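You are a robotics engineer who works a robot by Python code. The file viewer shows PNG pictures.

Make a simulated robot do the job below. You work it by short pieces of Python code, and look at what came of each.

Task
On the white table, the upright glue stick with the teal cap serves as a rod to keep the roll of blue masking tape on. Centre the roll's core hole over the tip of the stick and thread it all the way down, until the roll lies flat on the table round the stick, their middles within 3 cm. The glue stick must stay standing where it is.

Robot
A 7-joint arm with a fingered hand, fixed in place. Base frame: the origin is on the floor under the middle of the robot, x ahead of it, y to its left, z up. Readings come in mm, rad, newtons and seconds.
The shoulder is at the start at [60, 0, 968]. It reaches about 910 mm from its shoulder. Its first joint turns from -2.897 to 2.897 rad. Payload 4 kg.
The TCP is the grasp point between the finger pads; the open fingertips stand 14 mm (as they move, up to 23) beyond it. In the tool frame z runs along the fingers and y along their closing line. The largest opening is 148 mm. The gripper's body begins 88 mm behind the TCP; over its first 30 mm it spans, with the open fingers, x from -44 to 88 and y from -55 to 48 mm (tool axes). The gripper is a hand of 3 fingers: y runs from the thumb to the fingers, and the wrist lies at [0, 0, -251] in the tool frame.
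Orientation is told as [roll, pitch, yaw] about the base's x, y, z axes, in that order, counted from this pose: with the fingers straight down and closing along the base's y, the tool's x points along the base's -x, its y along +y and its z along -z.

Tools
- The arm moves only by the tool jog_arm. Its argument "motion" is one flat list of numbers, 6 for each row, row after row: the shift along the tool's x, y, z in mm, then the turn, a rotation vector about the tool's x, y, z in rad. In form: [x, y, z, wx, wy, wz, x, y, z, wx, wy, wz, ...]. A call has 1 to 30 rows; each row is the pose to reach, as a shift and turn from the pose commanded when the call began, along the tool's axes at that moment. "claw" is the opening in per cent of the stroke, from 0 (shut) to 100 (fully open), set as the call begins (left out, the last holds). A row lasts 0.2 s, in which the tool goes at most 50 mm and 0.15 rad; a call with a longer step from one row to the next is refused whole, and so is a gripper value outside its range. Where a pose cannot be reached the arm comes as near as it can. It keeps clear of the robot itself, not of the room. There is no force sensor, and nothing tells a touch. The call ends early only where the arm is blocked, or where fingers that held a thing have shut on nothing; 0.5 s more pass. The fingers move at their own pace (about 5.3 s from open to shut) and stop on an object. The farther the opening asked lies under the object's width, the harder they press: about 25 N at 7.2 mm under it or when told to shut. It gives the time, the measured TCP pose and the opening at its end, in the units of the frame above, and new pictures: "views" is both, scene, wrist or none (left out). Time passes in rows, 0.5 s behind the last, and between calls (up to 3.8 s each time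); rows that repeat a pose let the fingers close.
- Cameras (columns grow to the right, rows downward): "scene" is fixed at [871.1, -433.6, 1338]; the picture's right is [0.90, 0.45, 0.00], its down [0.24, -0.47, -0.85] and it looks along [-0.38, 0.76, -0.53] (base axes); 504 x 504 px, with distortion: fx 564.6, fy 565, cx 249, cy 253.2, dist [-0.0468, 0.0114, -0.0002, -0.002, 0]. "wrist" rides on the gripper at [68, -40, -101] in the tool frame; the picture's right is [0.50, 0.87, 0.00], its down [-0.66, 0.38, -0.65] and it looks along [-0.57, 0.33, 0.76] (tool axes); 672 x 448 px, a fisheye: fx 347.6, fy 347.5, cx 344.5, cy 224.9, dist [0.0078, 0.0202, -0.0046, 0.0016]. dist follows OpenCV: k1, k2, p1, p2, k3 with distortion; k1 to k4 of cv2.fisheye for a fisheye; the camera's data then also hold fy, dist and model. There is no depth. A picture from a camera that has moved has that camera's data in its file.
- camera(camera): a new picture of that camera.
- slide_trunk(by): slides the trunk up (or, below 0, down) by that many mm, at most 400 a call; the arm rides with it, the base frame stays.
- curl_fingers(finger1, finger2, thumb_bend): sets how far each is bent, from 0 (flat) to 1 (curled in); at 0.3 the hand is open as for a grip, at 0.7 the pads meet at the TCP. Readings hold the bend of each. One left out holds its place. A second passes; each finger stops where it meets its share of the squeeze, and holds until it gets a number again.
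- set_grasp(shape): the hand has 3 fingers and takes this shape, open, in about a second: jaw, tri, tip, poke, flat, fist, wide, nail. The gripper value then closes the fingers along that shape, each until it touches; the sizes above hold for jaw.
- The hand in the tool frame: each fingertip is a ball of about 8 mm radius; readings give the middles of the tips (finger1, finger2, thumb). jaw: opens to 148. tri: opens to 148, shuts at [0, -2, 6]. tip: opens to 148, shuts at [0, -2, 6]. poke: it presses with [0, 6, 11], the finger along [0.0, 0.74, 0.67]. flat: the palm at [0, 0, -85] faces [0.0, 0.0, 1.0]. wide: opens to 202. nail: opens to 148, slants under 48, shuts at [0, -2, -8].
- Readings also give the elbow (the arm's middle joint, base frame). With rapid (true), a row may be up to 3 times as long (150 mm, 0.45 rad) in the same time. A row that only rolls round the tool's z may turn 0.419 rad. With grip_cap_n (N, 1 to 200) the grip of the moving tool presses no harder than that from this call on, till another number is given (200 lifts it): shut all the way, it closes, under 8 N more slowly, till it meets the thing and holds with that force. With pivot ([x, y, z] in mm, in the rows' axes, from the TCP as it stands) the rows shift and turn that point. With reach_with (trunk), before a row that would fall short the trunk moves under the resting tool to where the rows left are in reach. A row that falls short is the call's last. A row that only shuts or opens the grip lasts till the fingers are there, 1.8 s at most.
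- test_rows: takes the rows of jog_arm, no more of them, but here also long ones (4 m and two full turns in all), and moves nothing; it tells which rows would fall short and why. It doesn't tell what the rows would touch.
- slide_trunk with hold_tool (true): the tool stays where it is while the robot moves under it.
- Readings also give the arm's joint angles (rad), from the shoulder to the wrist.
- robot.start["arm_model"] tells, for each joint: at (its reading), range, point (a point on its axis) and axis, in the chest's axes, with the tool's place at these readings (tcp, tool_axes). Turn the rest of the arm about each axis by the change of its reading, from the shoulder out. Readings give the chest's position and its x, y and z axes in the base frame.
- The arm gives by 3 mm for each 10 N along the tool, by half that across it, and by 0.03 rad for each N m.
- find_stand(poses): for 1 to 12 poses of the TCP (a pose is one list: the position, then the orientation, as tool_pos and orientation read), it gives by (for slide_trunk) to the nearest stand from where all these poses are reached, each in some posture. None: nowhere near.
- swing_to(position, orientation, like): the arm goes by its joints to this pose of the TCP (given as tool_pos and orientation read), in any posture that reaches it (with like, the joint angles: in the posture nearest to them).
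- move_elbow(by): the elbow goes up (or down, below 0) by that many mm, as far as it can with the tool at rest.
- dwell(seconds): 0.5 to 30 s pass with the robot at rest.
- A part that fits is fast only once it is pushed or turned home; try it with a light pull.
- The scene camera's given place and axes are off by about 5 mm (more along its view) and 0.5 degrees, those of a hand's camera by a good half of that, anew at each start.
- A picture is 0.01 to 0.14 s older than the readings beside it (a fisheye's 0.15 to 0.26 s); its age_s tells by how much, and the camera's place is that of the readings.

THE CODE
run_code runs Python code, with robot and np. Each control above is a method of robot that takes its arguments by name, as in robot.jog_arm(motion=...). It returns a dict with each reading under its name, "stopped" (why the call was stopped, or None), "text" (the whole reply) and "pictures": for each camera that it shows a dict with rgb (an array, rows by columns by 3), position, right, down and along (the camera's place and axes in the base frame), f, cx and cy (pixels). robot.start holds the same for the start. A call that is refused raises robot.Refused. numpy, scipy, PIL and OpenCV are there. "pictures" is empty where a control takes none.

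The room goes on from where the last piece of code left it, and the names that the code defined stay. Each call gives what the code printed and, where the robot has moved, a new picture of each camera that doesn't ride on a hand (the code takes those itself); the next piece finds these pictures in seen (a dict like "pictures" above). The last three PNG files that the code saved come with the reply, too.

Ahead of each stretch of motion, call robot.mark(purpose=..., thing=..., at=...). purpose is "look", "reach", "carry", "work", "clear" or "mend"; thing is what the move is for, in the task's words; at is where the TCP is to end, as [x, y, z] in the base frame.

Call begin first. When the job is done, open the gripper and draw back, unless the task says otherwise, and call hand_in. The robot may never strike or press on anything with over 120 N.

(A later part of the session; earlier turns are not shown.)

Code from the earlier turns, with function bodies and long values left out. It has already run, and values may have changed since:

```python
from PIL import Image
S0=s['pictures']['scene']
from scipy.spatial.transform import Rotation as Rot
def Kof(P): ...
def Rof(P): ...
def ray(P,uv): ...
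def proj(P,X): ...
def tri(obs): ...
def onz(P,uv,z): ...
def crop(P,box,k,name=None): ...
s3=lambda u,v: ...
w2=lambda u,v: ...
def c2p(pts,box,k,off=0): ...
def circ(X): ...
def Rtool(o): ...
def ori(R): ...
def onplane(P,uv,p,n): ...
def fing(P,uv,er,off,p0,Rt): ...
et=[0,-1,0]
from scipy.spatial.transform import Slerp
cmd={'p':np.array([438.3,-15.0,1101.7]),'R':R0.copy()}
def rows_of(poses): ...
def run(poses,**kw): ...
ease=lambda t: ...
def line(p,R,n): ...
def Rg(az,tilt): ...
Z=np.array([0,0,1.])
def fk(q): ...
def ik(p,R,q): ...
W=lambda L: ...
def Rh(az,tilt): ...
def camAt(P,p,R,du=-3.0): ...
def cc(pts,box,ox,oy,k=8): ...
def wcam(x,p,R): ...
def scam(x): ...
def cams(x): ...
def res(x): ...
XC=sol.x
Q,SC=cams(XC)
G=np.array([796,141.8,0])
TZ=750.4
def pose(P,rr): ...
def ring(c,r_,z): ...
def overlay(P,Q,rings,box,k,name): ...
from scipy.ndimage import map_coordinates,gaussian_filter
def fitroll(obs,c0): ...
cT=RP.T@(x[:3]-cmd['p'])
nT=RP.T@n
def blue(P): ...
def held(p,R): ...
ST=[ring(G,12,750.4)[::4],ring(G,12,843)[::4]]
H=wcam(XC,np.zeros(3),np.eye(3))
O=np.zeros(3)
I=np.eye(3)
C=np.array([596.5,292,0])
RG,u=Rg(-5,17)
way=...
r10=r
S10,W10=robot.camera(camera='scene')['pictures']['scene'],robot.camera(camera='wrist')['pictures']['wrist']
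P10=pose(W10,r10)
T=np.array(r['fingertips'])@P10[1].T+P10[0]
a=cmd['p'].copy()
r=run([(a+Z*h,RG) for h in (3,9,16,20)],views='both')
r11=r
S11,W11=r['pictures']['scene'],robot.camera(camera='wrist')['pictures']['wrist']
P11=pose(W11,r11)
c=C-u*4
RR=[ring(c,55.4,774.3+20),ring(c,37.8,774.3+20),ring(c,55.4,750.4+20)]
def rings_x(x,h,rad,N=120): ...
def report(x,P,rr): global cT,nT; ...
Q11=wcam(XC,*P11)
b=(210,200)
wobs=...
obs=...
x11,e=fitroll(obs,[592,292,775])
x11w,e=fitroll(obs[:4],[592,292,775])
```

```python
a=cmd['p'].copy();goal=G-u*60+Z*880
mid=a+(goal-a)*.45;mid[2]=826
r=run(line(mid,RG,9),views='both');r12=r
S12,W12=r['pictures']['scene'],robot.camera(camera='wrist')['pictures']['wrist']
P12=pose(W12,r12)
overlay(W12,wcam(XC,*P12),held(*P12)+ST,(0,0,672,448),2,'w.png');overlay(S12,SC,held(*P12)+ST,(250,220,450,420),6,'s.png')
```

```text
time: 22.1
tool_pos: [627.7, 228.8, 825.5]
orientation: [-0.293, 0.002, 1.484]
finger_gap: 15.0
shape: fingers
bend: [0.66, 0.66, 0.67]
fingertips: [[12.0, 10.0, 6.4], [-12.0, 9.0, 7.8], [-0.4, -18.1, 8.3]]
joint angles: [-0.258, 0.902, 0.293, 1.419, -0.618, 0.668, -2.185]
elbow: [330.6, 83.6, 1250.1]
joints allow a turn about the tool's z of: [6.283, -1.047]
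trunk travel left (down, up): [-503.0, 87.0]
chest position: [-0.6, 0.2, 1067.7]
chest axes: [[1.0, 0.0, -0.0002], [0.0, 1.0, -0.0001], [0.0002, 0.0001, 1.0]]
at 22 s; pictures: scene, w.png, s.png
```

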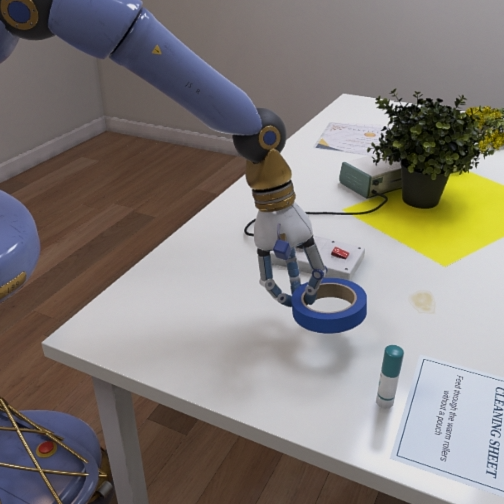

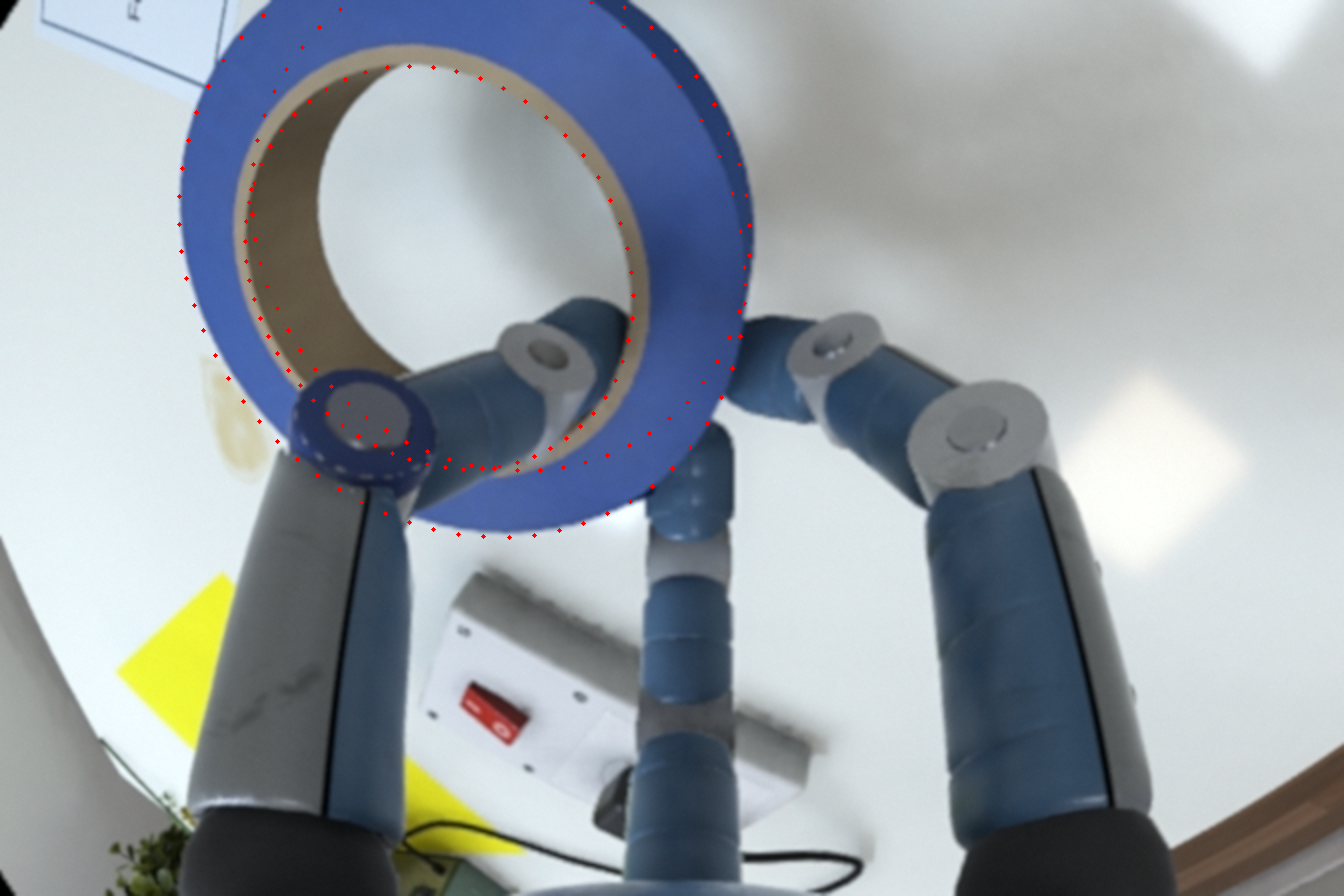

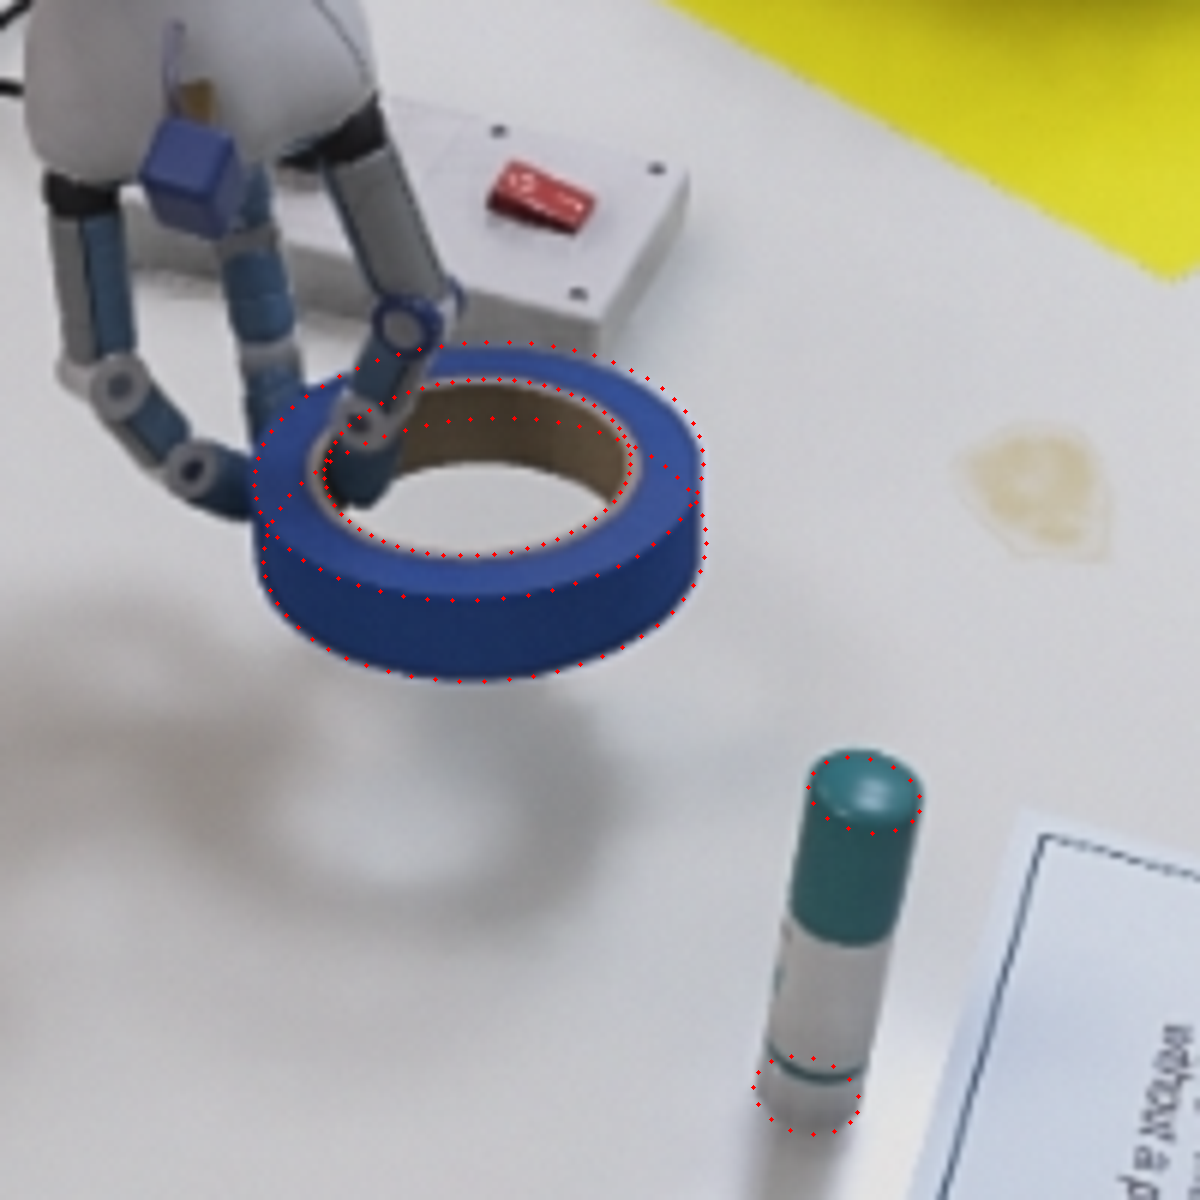

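```python
v=np.array([-u[1],u[0],0]);RG2=Rot.from_rotvec(-u*np.radians(2)).as_matrix()@RG
print(RG2@nT@v,RG2@cT@u,RG2@cT@v)
goal=G-u*59-v*2+Z*876;a=cmd['p'].copy();n=11;sl=Slerp([0,1],Rot.from_matrix([RG,RG2]));path=[]
for i in range(1,n+1):
    s_=ease(i/n);p=a+(goal-a)*s_;p[2]=np.interp(s_,[0,.15,.3,.45,.65,1],[826,849,867,878,881,876]);path.append((p,sl(s_).as_matrix()))
r=run(path,views='both');r13=r
S13,W13=r['pictures']['scene'],robot.camera(camera='wrist')['pictures']['wrist']
P13=pose(W13,r13);print(P13[0]-cmd['p'])
overlay(W13,wcam(XC,*P13),held(*P13)+ST,(0,0,672,448),2,'w.png');overlay(S13,SC,held(*P13)+ST,(280,220,480,420),6,'s.png')
```

```text
-0.0029500718536937774 53.64891802025818 2.2503791537082356
time: 24.8
tool_pos: [737.6, 145.4, 875.5]
orientation: [-0.296, 0.032, 1.486]
finger_gap: 15.0
shape: fingers
bend: [0.66, 0.66, 0.67]
fingertips: [[12.0, 10.0, 6.4], [-12.0, 9.0, 7.8], [-0.4, -18.1, 8.3]]
joint angles: [-0.101, 1.084, 0.377, 0.89, -0.557, 0.981, -2.559]
elbow: [369.7, 42.8, 1192.0]
joints allow a turn about the tool's z of: [6.109, -0.524]
trunk travel left (down, up): [-503.0, 87.0]
chest position: [-0.5, 0.3, 1067.7]
chest axes: [[1.0, 0.0, -0.0003], [0.0, 1.0, -0.0002], [0.0003, 0.0002, 1.0]]
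[0.02 0.36 0.03]
at 25 s; pictures: scene, w.png, s.png
```

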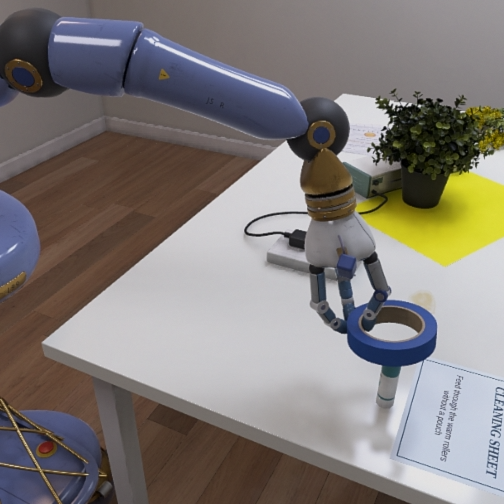

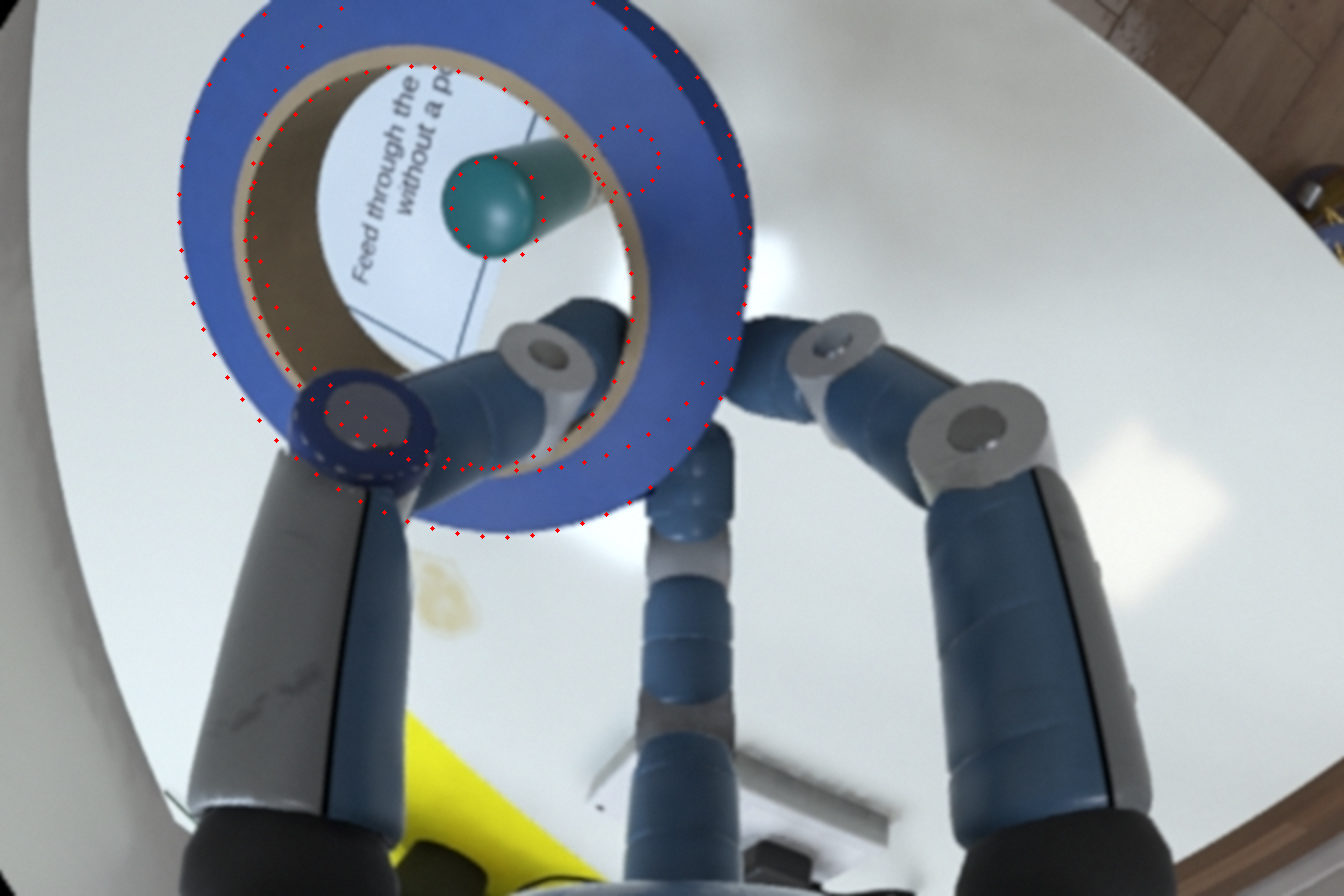

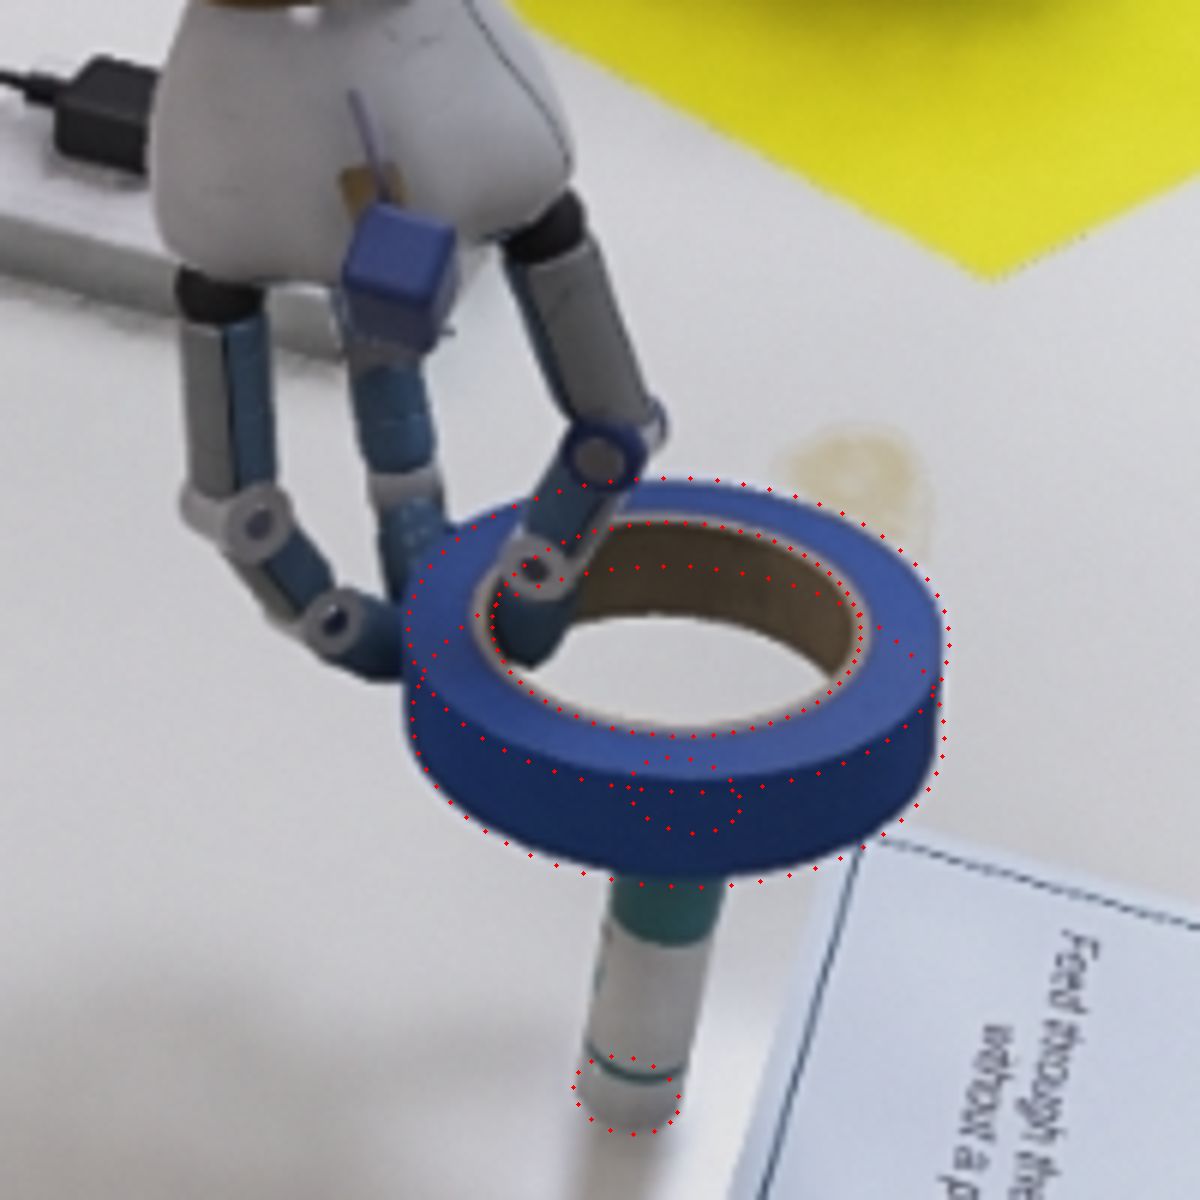

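```python
G2=G+u*1.0
RG3=Rot.from_rotvec(-u*np.radians(1.7)).as_matrix()@Rg(-5,12)[0]
end=G2-u*65.5-v*2+Z*770.3
robot.mark(purpose='carry',thing='roll of blue masking tape',at=[float(x) for x in end])
path=line(G2-u*65-v*2+Z*808,RG3,9)
t=robot.test_rows(motion=rows_of(path+[(end,RG3)]))['text'];print(t);assert t.startswith('every')
r=run(path,views='both');r14=r
S14,W14=r['pictures']['scene'],robot.camera(camera='wrist')['pictures']['wrist']
P14=pose(W14,r14);print(P14[0]-cmd['p'],ori(RG3))
ST2=[ring(G2,12,750.4)[::4],ring(G2,12,843)[::4]]
overlay(W14,wcam(XC,*P14),held(*P14)+ST2,(0,0,672,448),2,'w.png');overlay(S14,SC,held(*P14)+ST,(280,240,480,440),6,'s.png')
```

```text
every row is in reach
fingertips at the last pose, as now bent (base frame): [[723.0, 134.0, 762.0], [725.0, 157.0, 762.0], [751.0, 143.0, 767.0]]
time: 27.1
tool_pos: [731.6, 146.0, 807.7]
orientation: [-0.212, 0.034, 1.484]
finger_gap: 15.0
shape: fingers
bend: [0.66, 0.66, 0.67]
fingertips: [[12.0, 10.0, 6.4], [-12.0, 9.0, 7.8], [-0.4, -18.1, 8.3]]
joint angles: [-0.115, 1.248, 0.382, 0.757, -0.541, 1.021, -2.594]
elbow: [386.2, 50.7, 1140.1]
joints allow a turn about the tool's z of: [6.109, -0.524]
trunk travel left (down, up): [-503.0, 87.0]
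chest position: [-0.6, 0.2, 1067.7]
chest axes: [[1.0, 0.0, -0.0002], [0.0, 1.0, -0.0001], [0.0002, 0.0001, 1.0]]
[-0.34  0.53 -0.08] [-0.21  0.03  1.48]
at 27 s; pictures: scene, w.png, s.png
```

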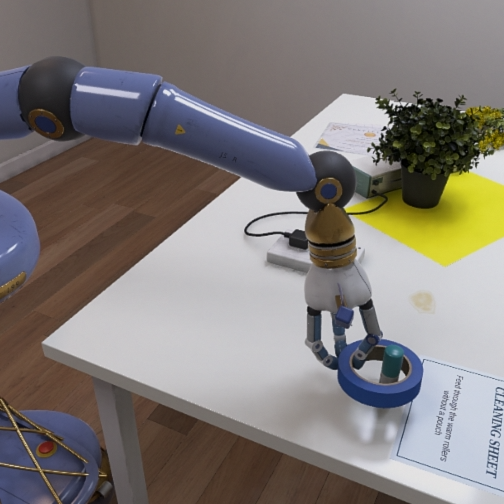

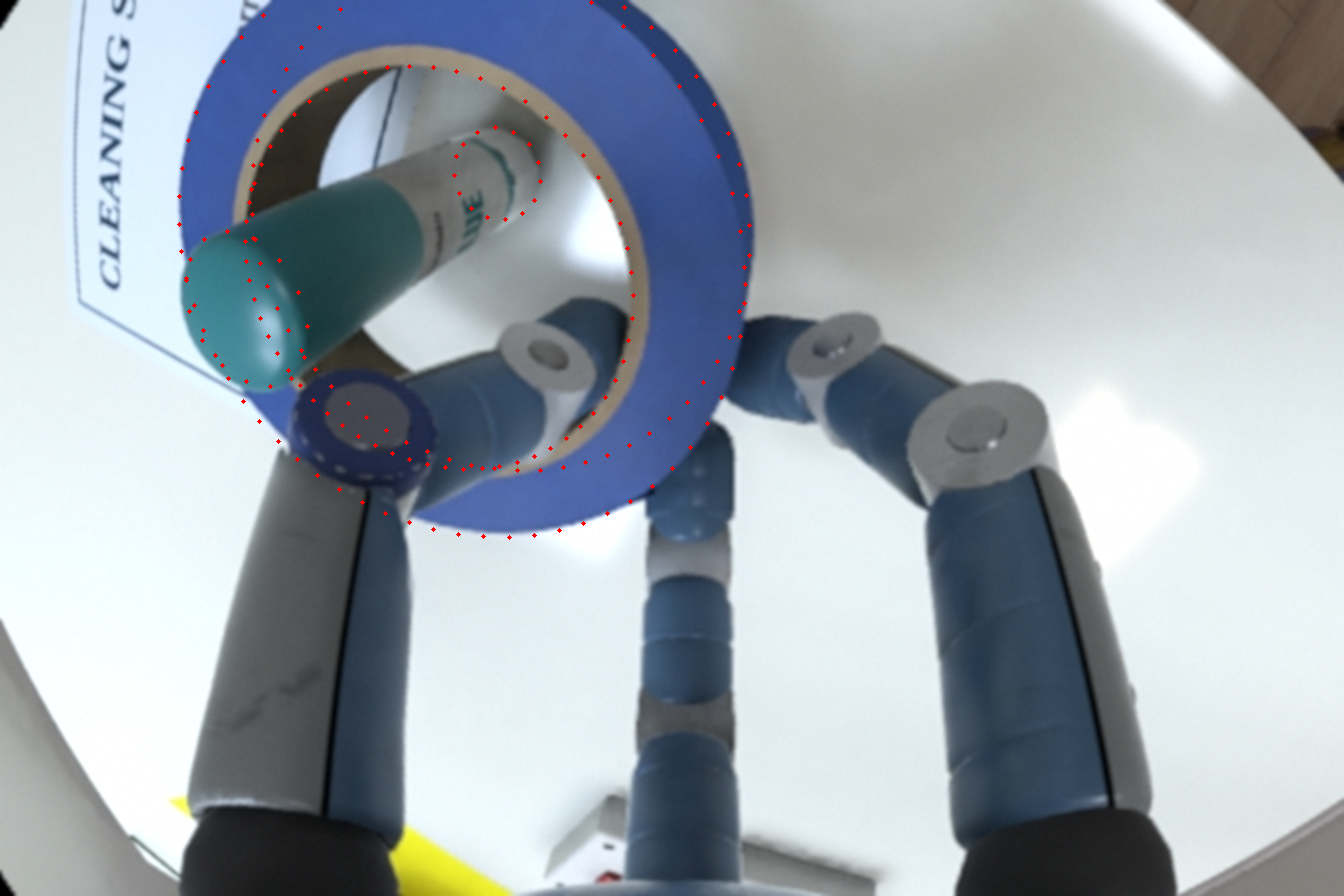

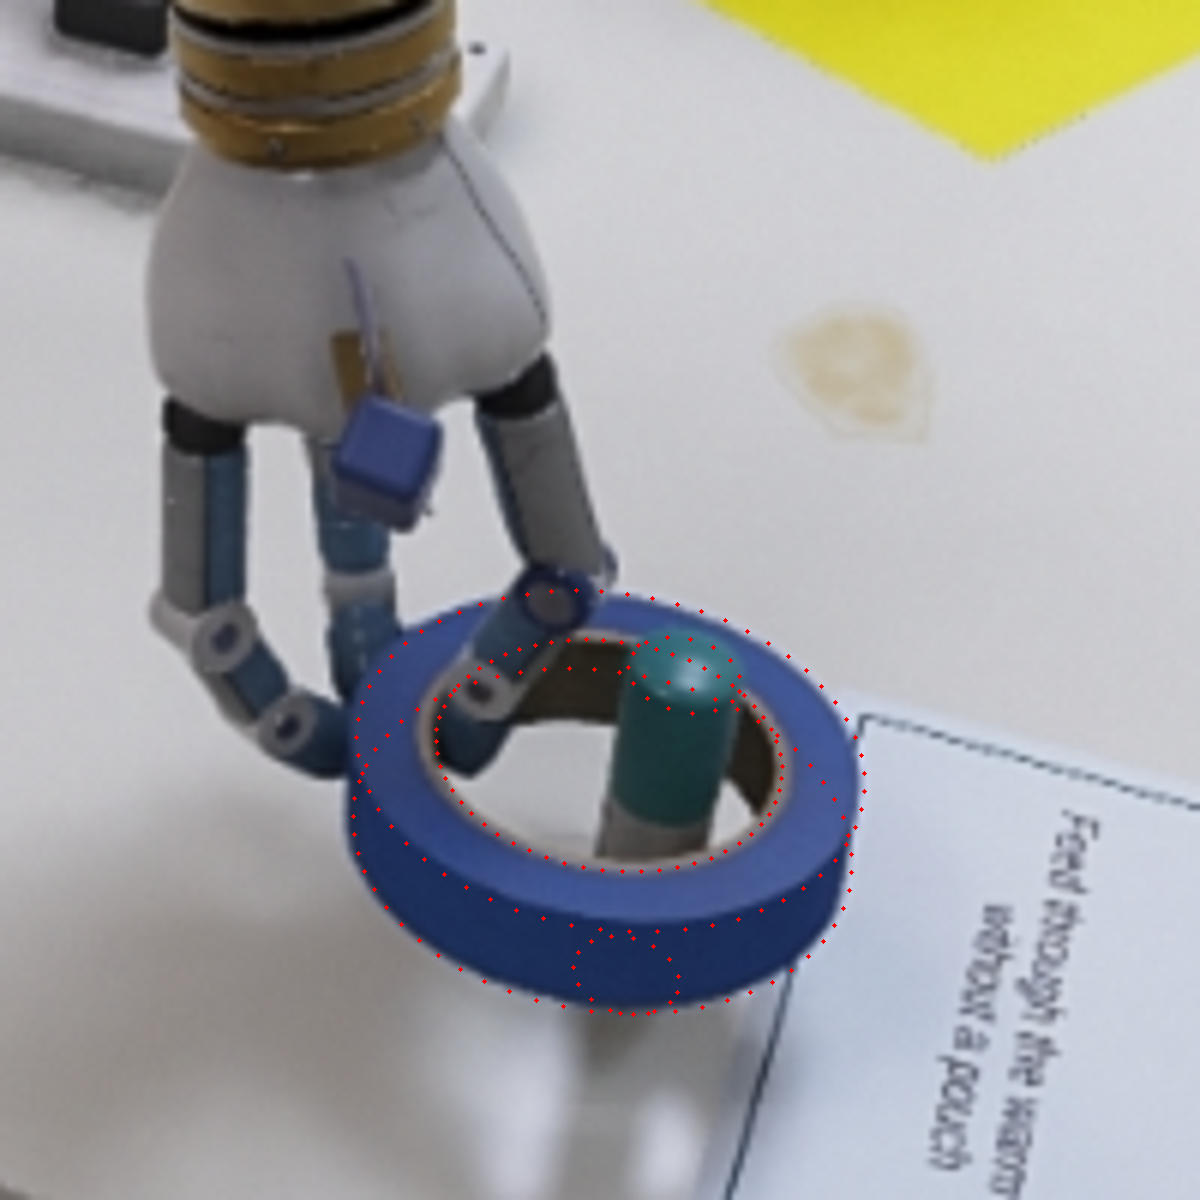

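```python
r=run(line(end,RG3,7),views='both');r15=r
S15,W15=r['pictures']['scene'],robot.camera(camera='wrist')['pictures']['wrist']
P15=pose(W15,r15);print(P15[0]-cmd['p'],held(*P15)[2][:,2].min(),held(*P15)[2][:,2].max())
overlay(W15,wcam(XC,*P15),held(*P15)+ST2,(0,0,672,448),2,'w.png');overlay(S15,SC,held(*P15)+ST,(280,240,480,440),6,'s.png')
```

```text
time: 28.6
tool_pos: [731.9, 145.4, 771.0]
orientation: [-0.214, 0.034, 1.484]
finger_gap: 15.0
shape: fingers
bend: [0.66, 0.66, 0.67]
fingertips: [[12.0, 10.0, 6.4], [-12.0, 9.0, 7.8], [-0.4, -18.1, 8.3]]
joint angles: [-0.12, 1.312, 0.37, 0.738, -0.55, 0.97, -2.588]
elbow: [391.5, 55.2, 1122.4]
joints allow a turn about the tool's z of: [6.109, -0.524]
trunk travel left (down, up): [-503.0, 87.0]
chest position: [-0.6, 0.2, 1067.7]
chest axes: [[1.0, 0.0, -0.0002], [0.0, 1.0, -0.0001], [0.0002, 0.0001, 1.0]]
[ 0.12 -0.07  0.51] 749.277692953314 755.8558257216679
at 29 s; pictures: scene, w.png, s.png
```

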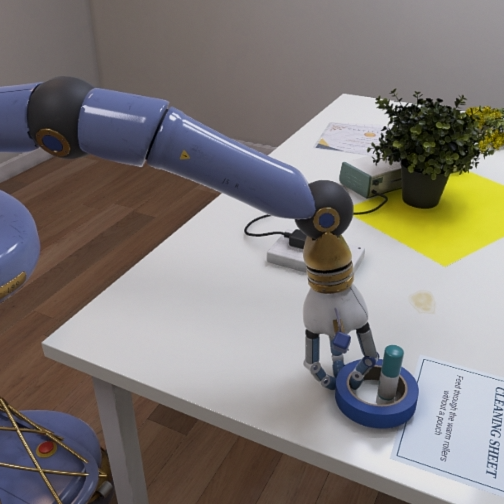

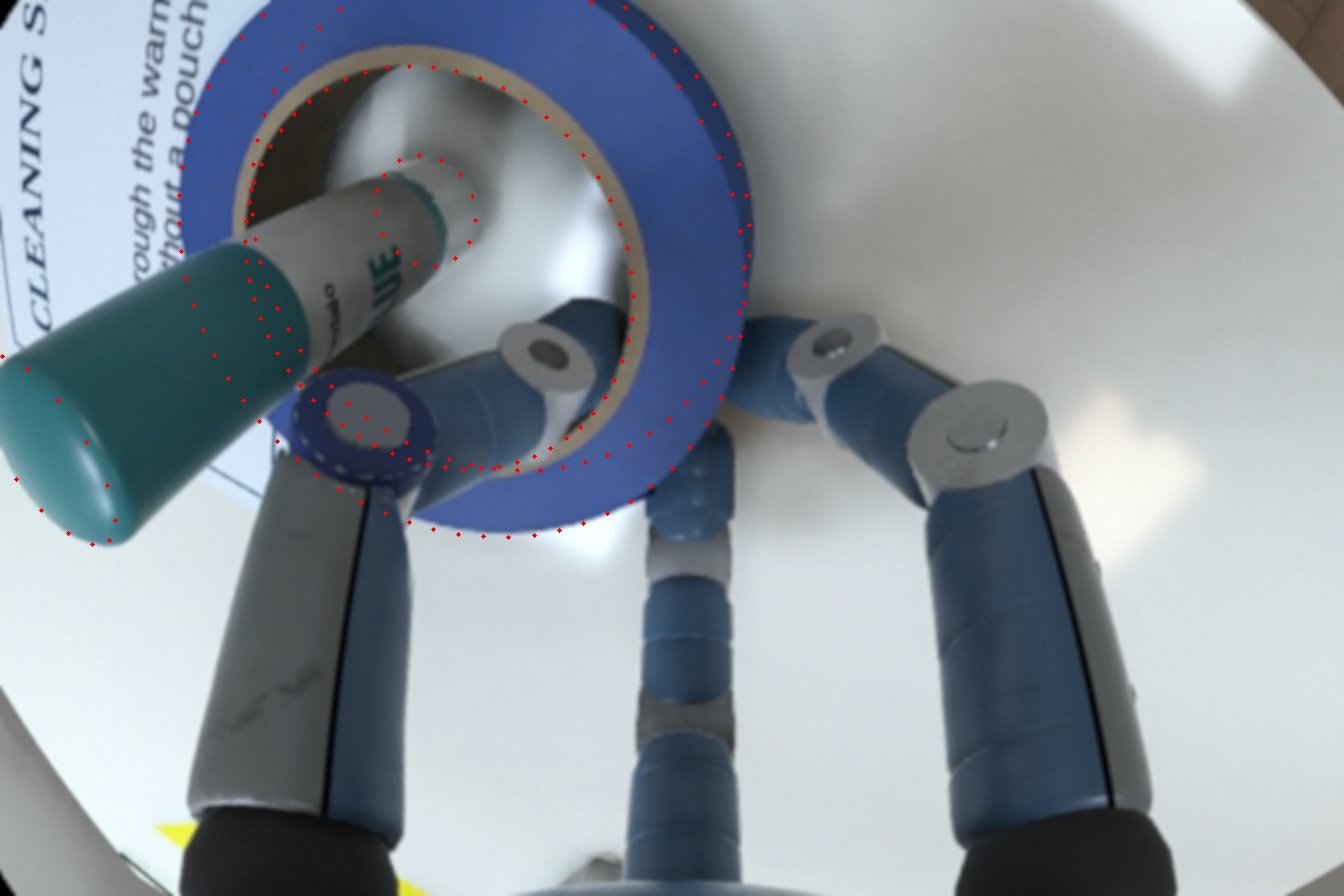

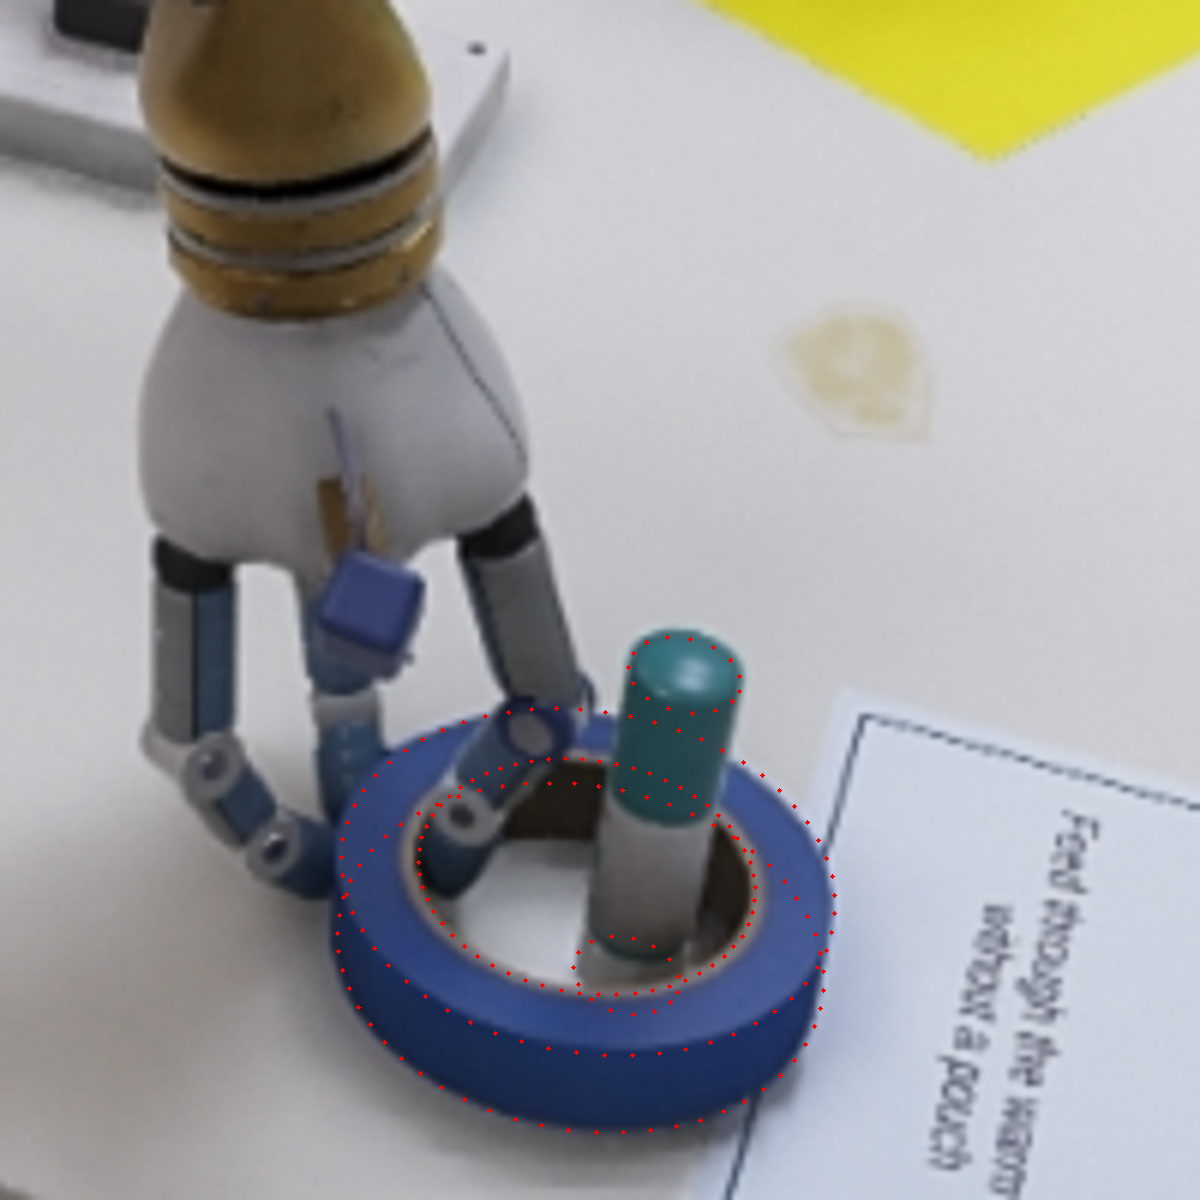

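```python
away=end-u*110+Z*165
robot.mark(purpose='clear',thing='roll of blue masking tape',at=[float(x) for x in away])
r=robot.curl_fingers(finger1=0.56,finger2=0.56,thumb_bend=0.655);print(r['text']);r16=r
S16,W16=robot.camera(camera='scene')['pictures']['scene'],robot.camera(camera='wrist')['pictures']['wrist']
P16=pose(W16,r16);c=G2-u*15
T=np.array(r['fingertips'])@P16[1].T+P16[0];print(T[:,2]-TZ,np.linalg.norm(T[:,:2]-c[:2],axis=1))
RR=[ring(c,55.4,774.3),ring(c,37.8,774.3),ring(c,55.4,750.4)]
overlay(W16,wcam(XC,*P16),RR+ST2,(0,0,672,448),2,'w.png');overlay(S16,SC,RR+ST,(280,240,480,440),6,'s.png')
```

```text
time: 29.9
tool_pos: [732.2, 144.7, 770.5]
orientation: [-0.208, 0.03, 1.484]
finger_gap: 27.5
shape: fingers
bend: [0.58, 0.57, 0.65]
fingertips: [[26.5, 16.1, 5.9], [-27.4, 15.1, 6.0], [-0.3, -16.8, 5.9]]
joint angles: [-0.117, 1.318, 0.377, 0.733, -0.546, 0.974, -2.595]
elbow: [389.3, 51.4, 1120.0]
trunk travel left (down, up): [-503.0, 87.0]
chest position: [-0.6, 0.2, 1067.7]
chest axes: [[1.0, 0.0, -0.0002], [0.0, 1.0, -0.0001], [0.0002, 0.0001, 1.0]]
[11.86 10.41 17.89] [70.91 68.45 32.61]
at 30 s; pictures: scene, w.png, s.png
```

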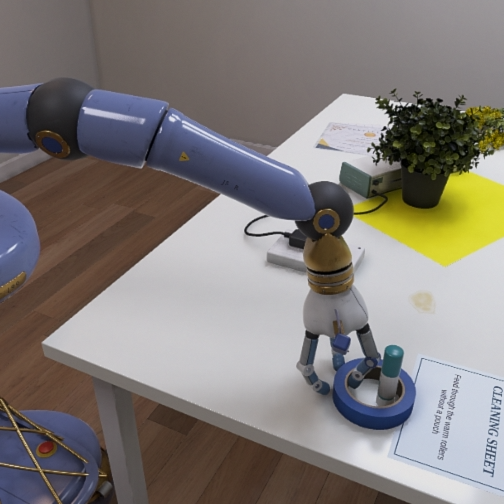

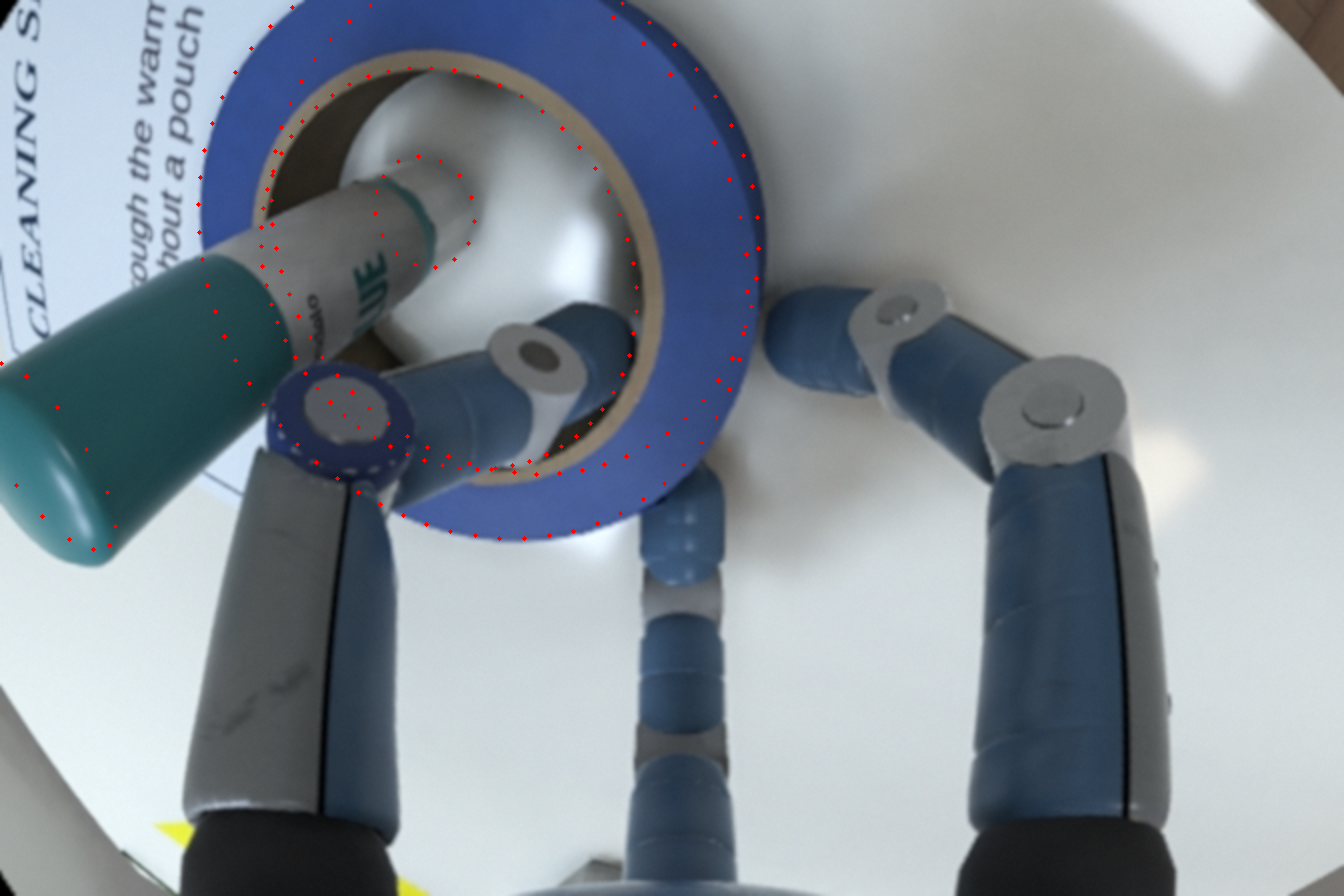

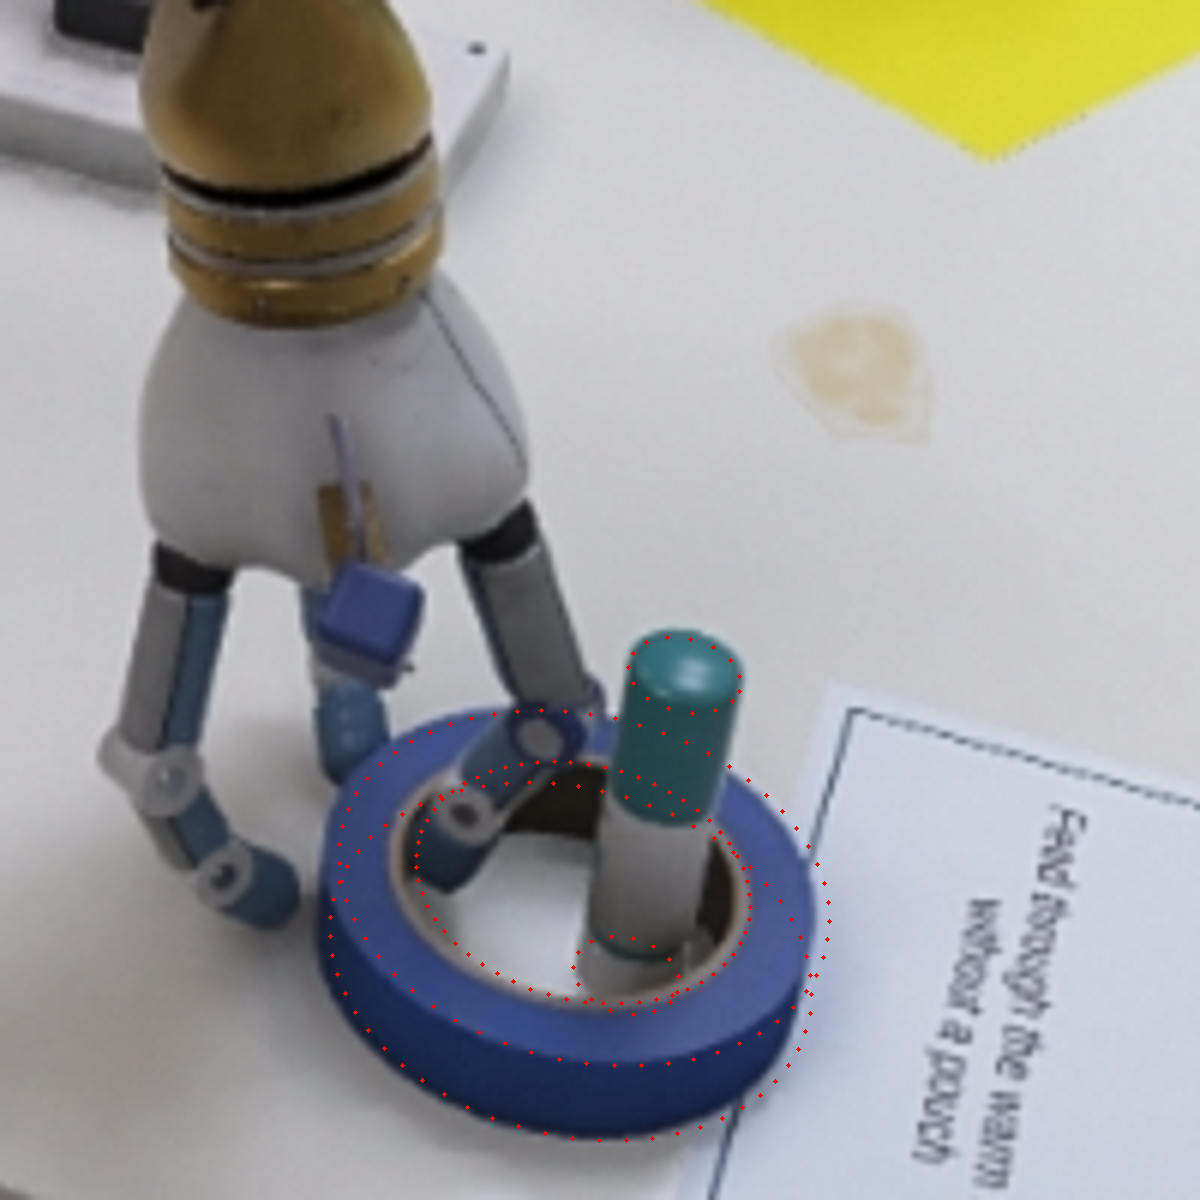

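```python
a=cmd['p'].copy()
way=[(a+Z*h-u*b_,RG3) for h,b_ in ((2.5,0),(8,.3),(16,1),(27,4),(42,12),(58,24),(70,34))]
r=run(way)
assert r['stopped'] is None
r=run(line(away,RG3,10),claw=100)
if r['finger_gap']<140: r=robot.dwell(seconds=2.2);print(r['text'])
r17=r
S17,W17=robot.camera(camera='scene')['pictures']['scene'],robot.camera(camera='wrist')['pictures']['wrist']
P17=pose(W17,r17);c=G-u*17.5
RR=[ring(c,55.4,774.3),ring(c,37.8,774.3),ring(c,55.4,750.4)]
overlay(W17,wcam(XC,*P17),RR+ST,(0,0,672,448),2,'w.png');overlay(S17,SC,RR+ST,(315,325,435,445),10,'s.png')
a=gaussian_filter(S17['rgb'].astype(float),(.7,.7,0));b_=gaussian_filter(S0['rgb'].astype(float),(.7,.7,0));a*=np.median(b_[150:220,250:320])/np.median(a[150:220,250:320])
Image.fromarray(np.clip(np.abs(a-b_)*4,0,255).astype('uint8')).resize((1008,1008)).save('a.png')
```

```text
time: 31.7
tool_pos: [697.6, 148.4, 841.8]
orientation: [-0.209, 0.03, 1.484]
finger_gap: 30.1
shape: fingers
bend: [0.56, 0.56, 0.65]
fingertips: [[29.6, 16.5, 5.7], [-29.1, 17.1, 6.1], [-0.2, -17.9, 5.8]]
joint angles: [-0.08, 1.061, 0.384, 1.044, -0.538, 0.939, -2.52]
elbow: [369.1, 37.5, 1200.8]
joints allow a turn about the tool's z of: [6.283, -0.524]
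trunk travel left (down, up): [-503.0, 87.0]
chest position: [-0.5, 0.3, 1067.6]
chest axes: [[1.0, 0.0, -0.0003], [0.0, 1.0, -0.0001], [0.0003, 0.0001, 1.0]]
time: 34.1
tool_pos: [622.0, 155.1, 935.1]
orientation: [-0.211, 0.026, 1.482]
finger_gap: 145.9
shape: jaw
bend: [0.3, 0.3, 0.31]
fingertips: [[71.5, 41.1, 6.2], [-71.5, 40.8, 6.0], [-0.2, -82.6, 5.0]]
joint angles: [-0.035, 0.709, 0.433, 1.419, -0.49, 0.932, -2.438]
elbow: [304.9, 23.3, 1301.9]
joints allow a turn about the tool's z of: [6.283, -0.698]
trunk travel left (down, up): [-503.0, 87.0]
chest position: [-0.6, 0.2, 1067.7]
chest axes: [[1.0, 0.0, -0.0002], [0.0, 1.0, -0.0001], [0.0002, 0.0001, 1.0]]
at 34 s; pictures: scene, w.png, s.png, a.png
```

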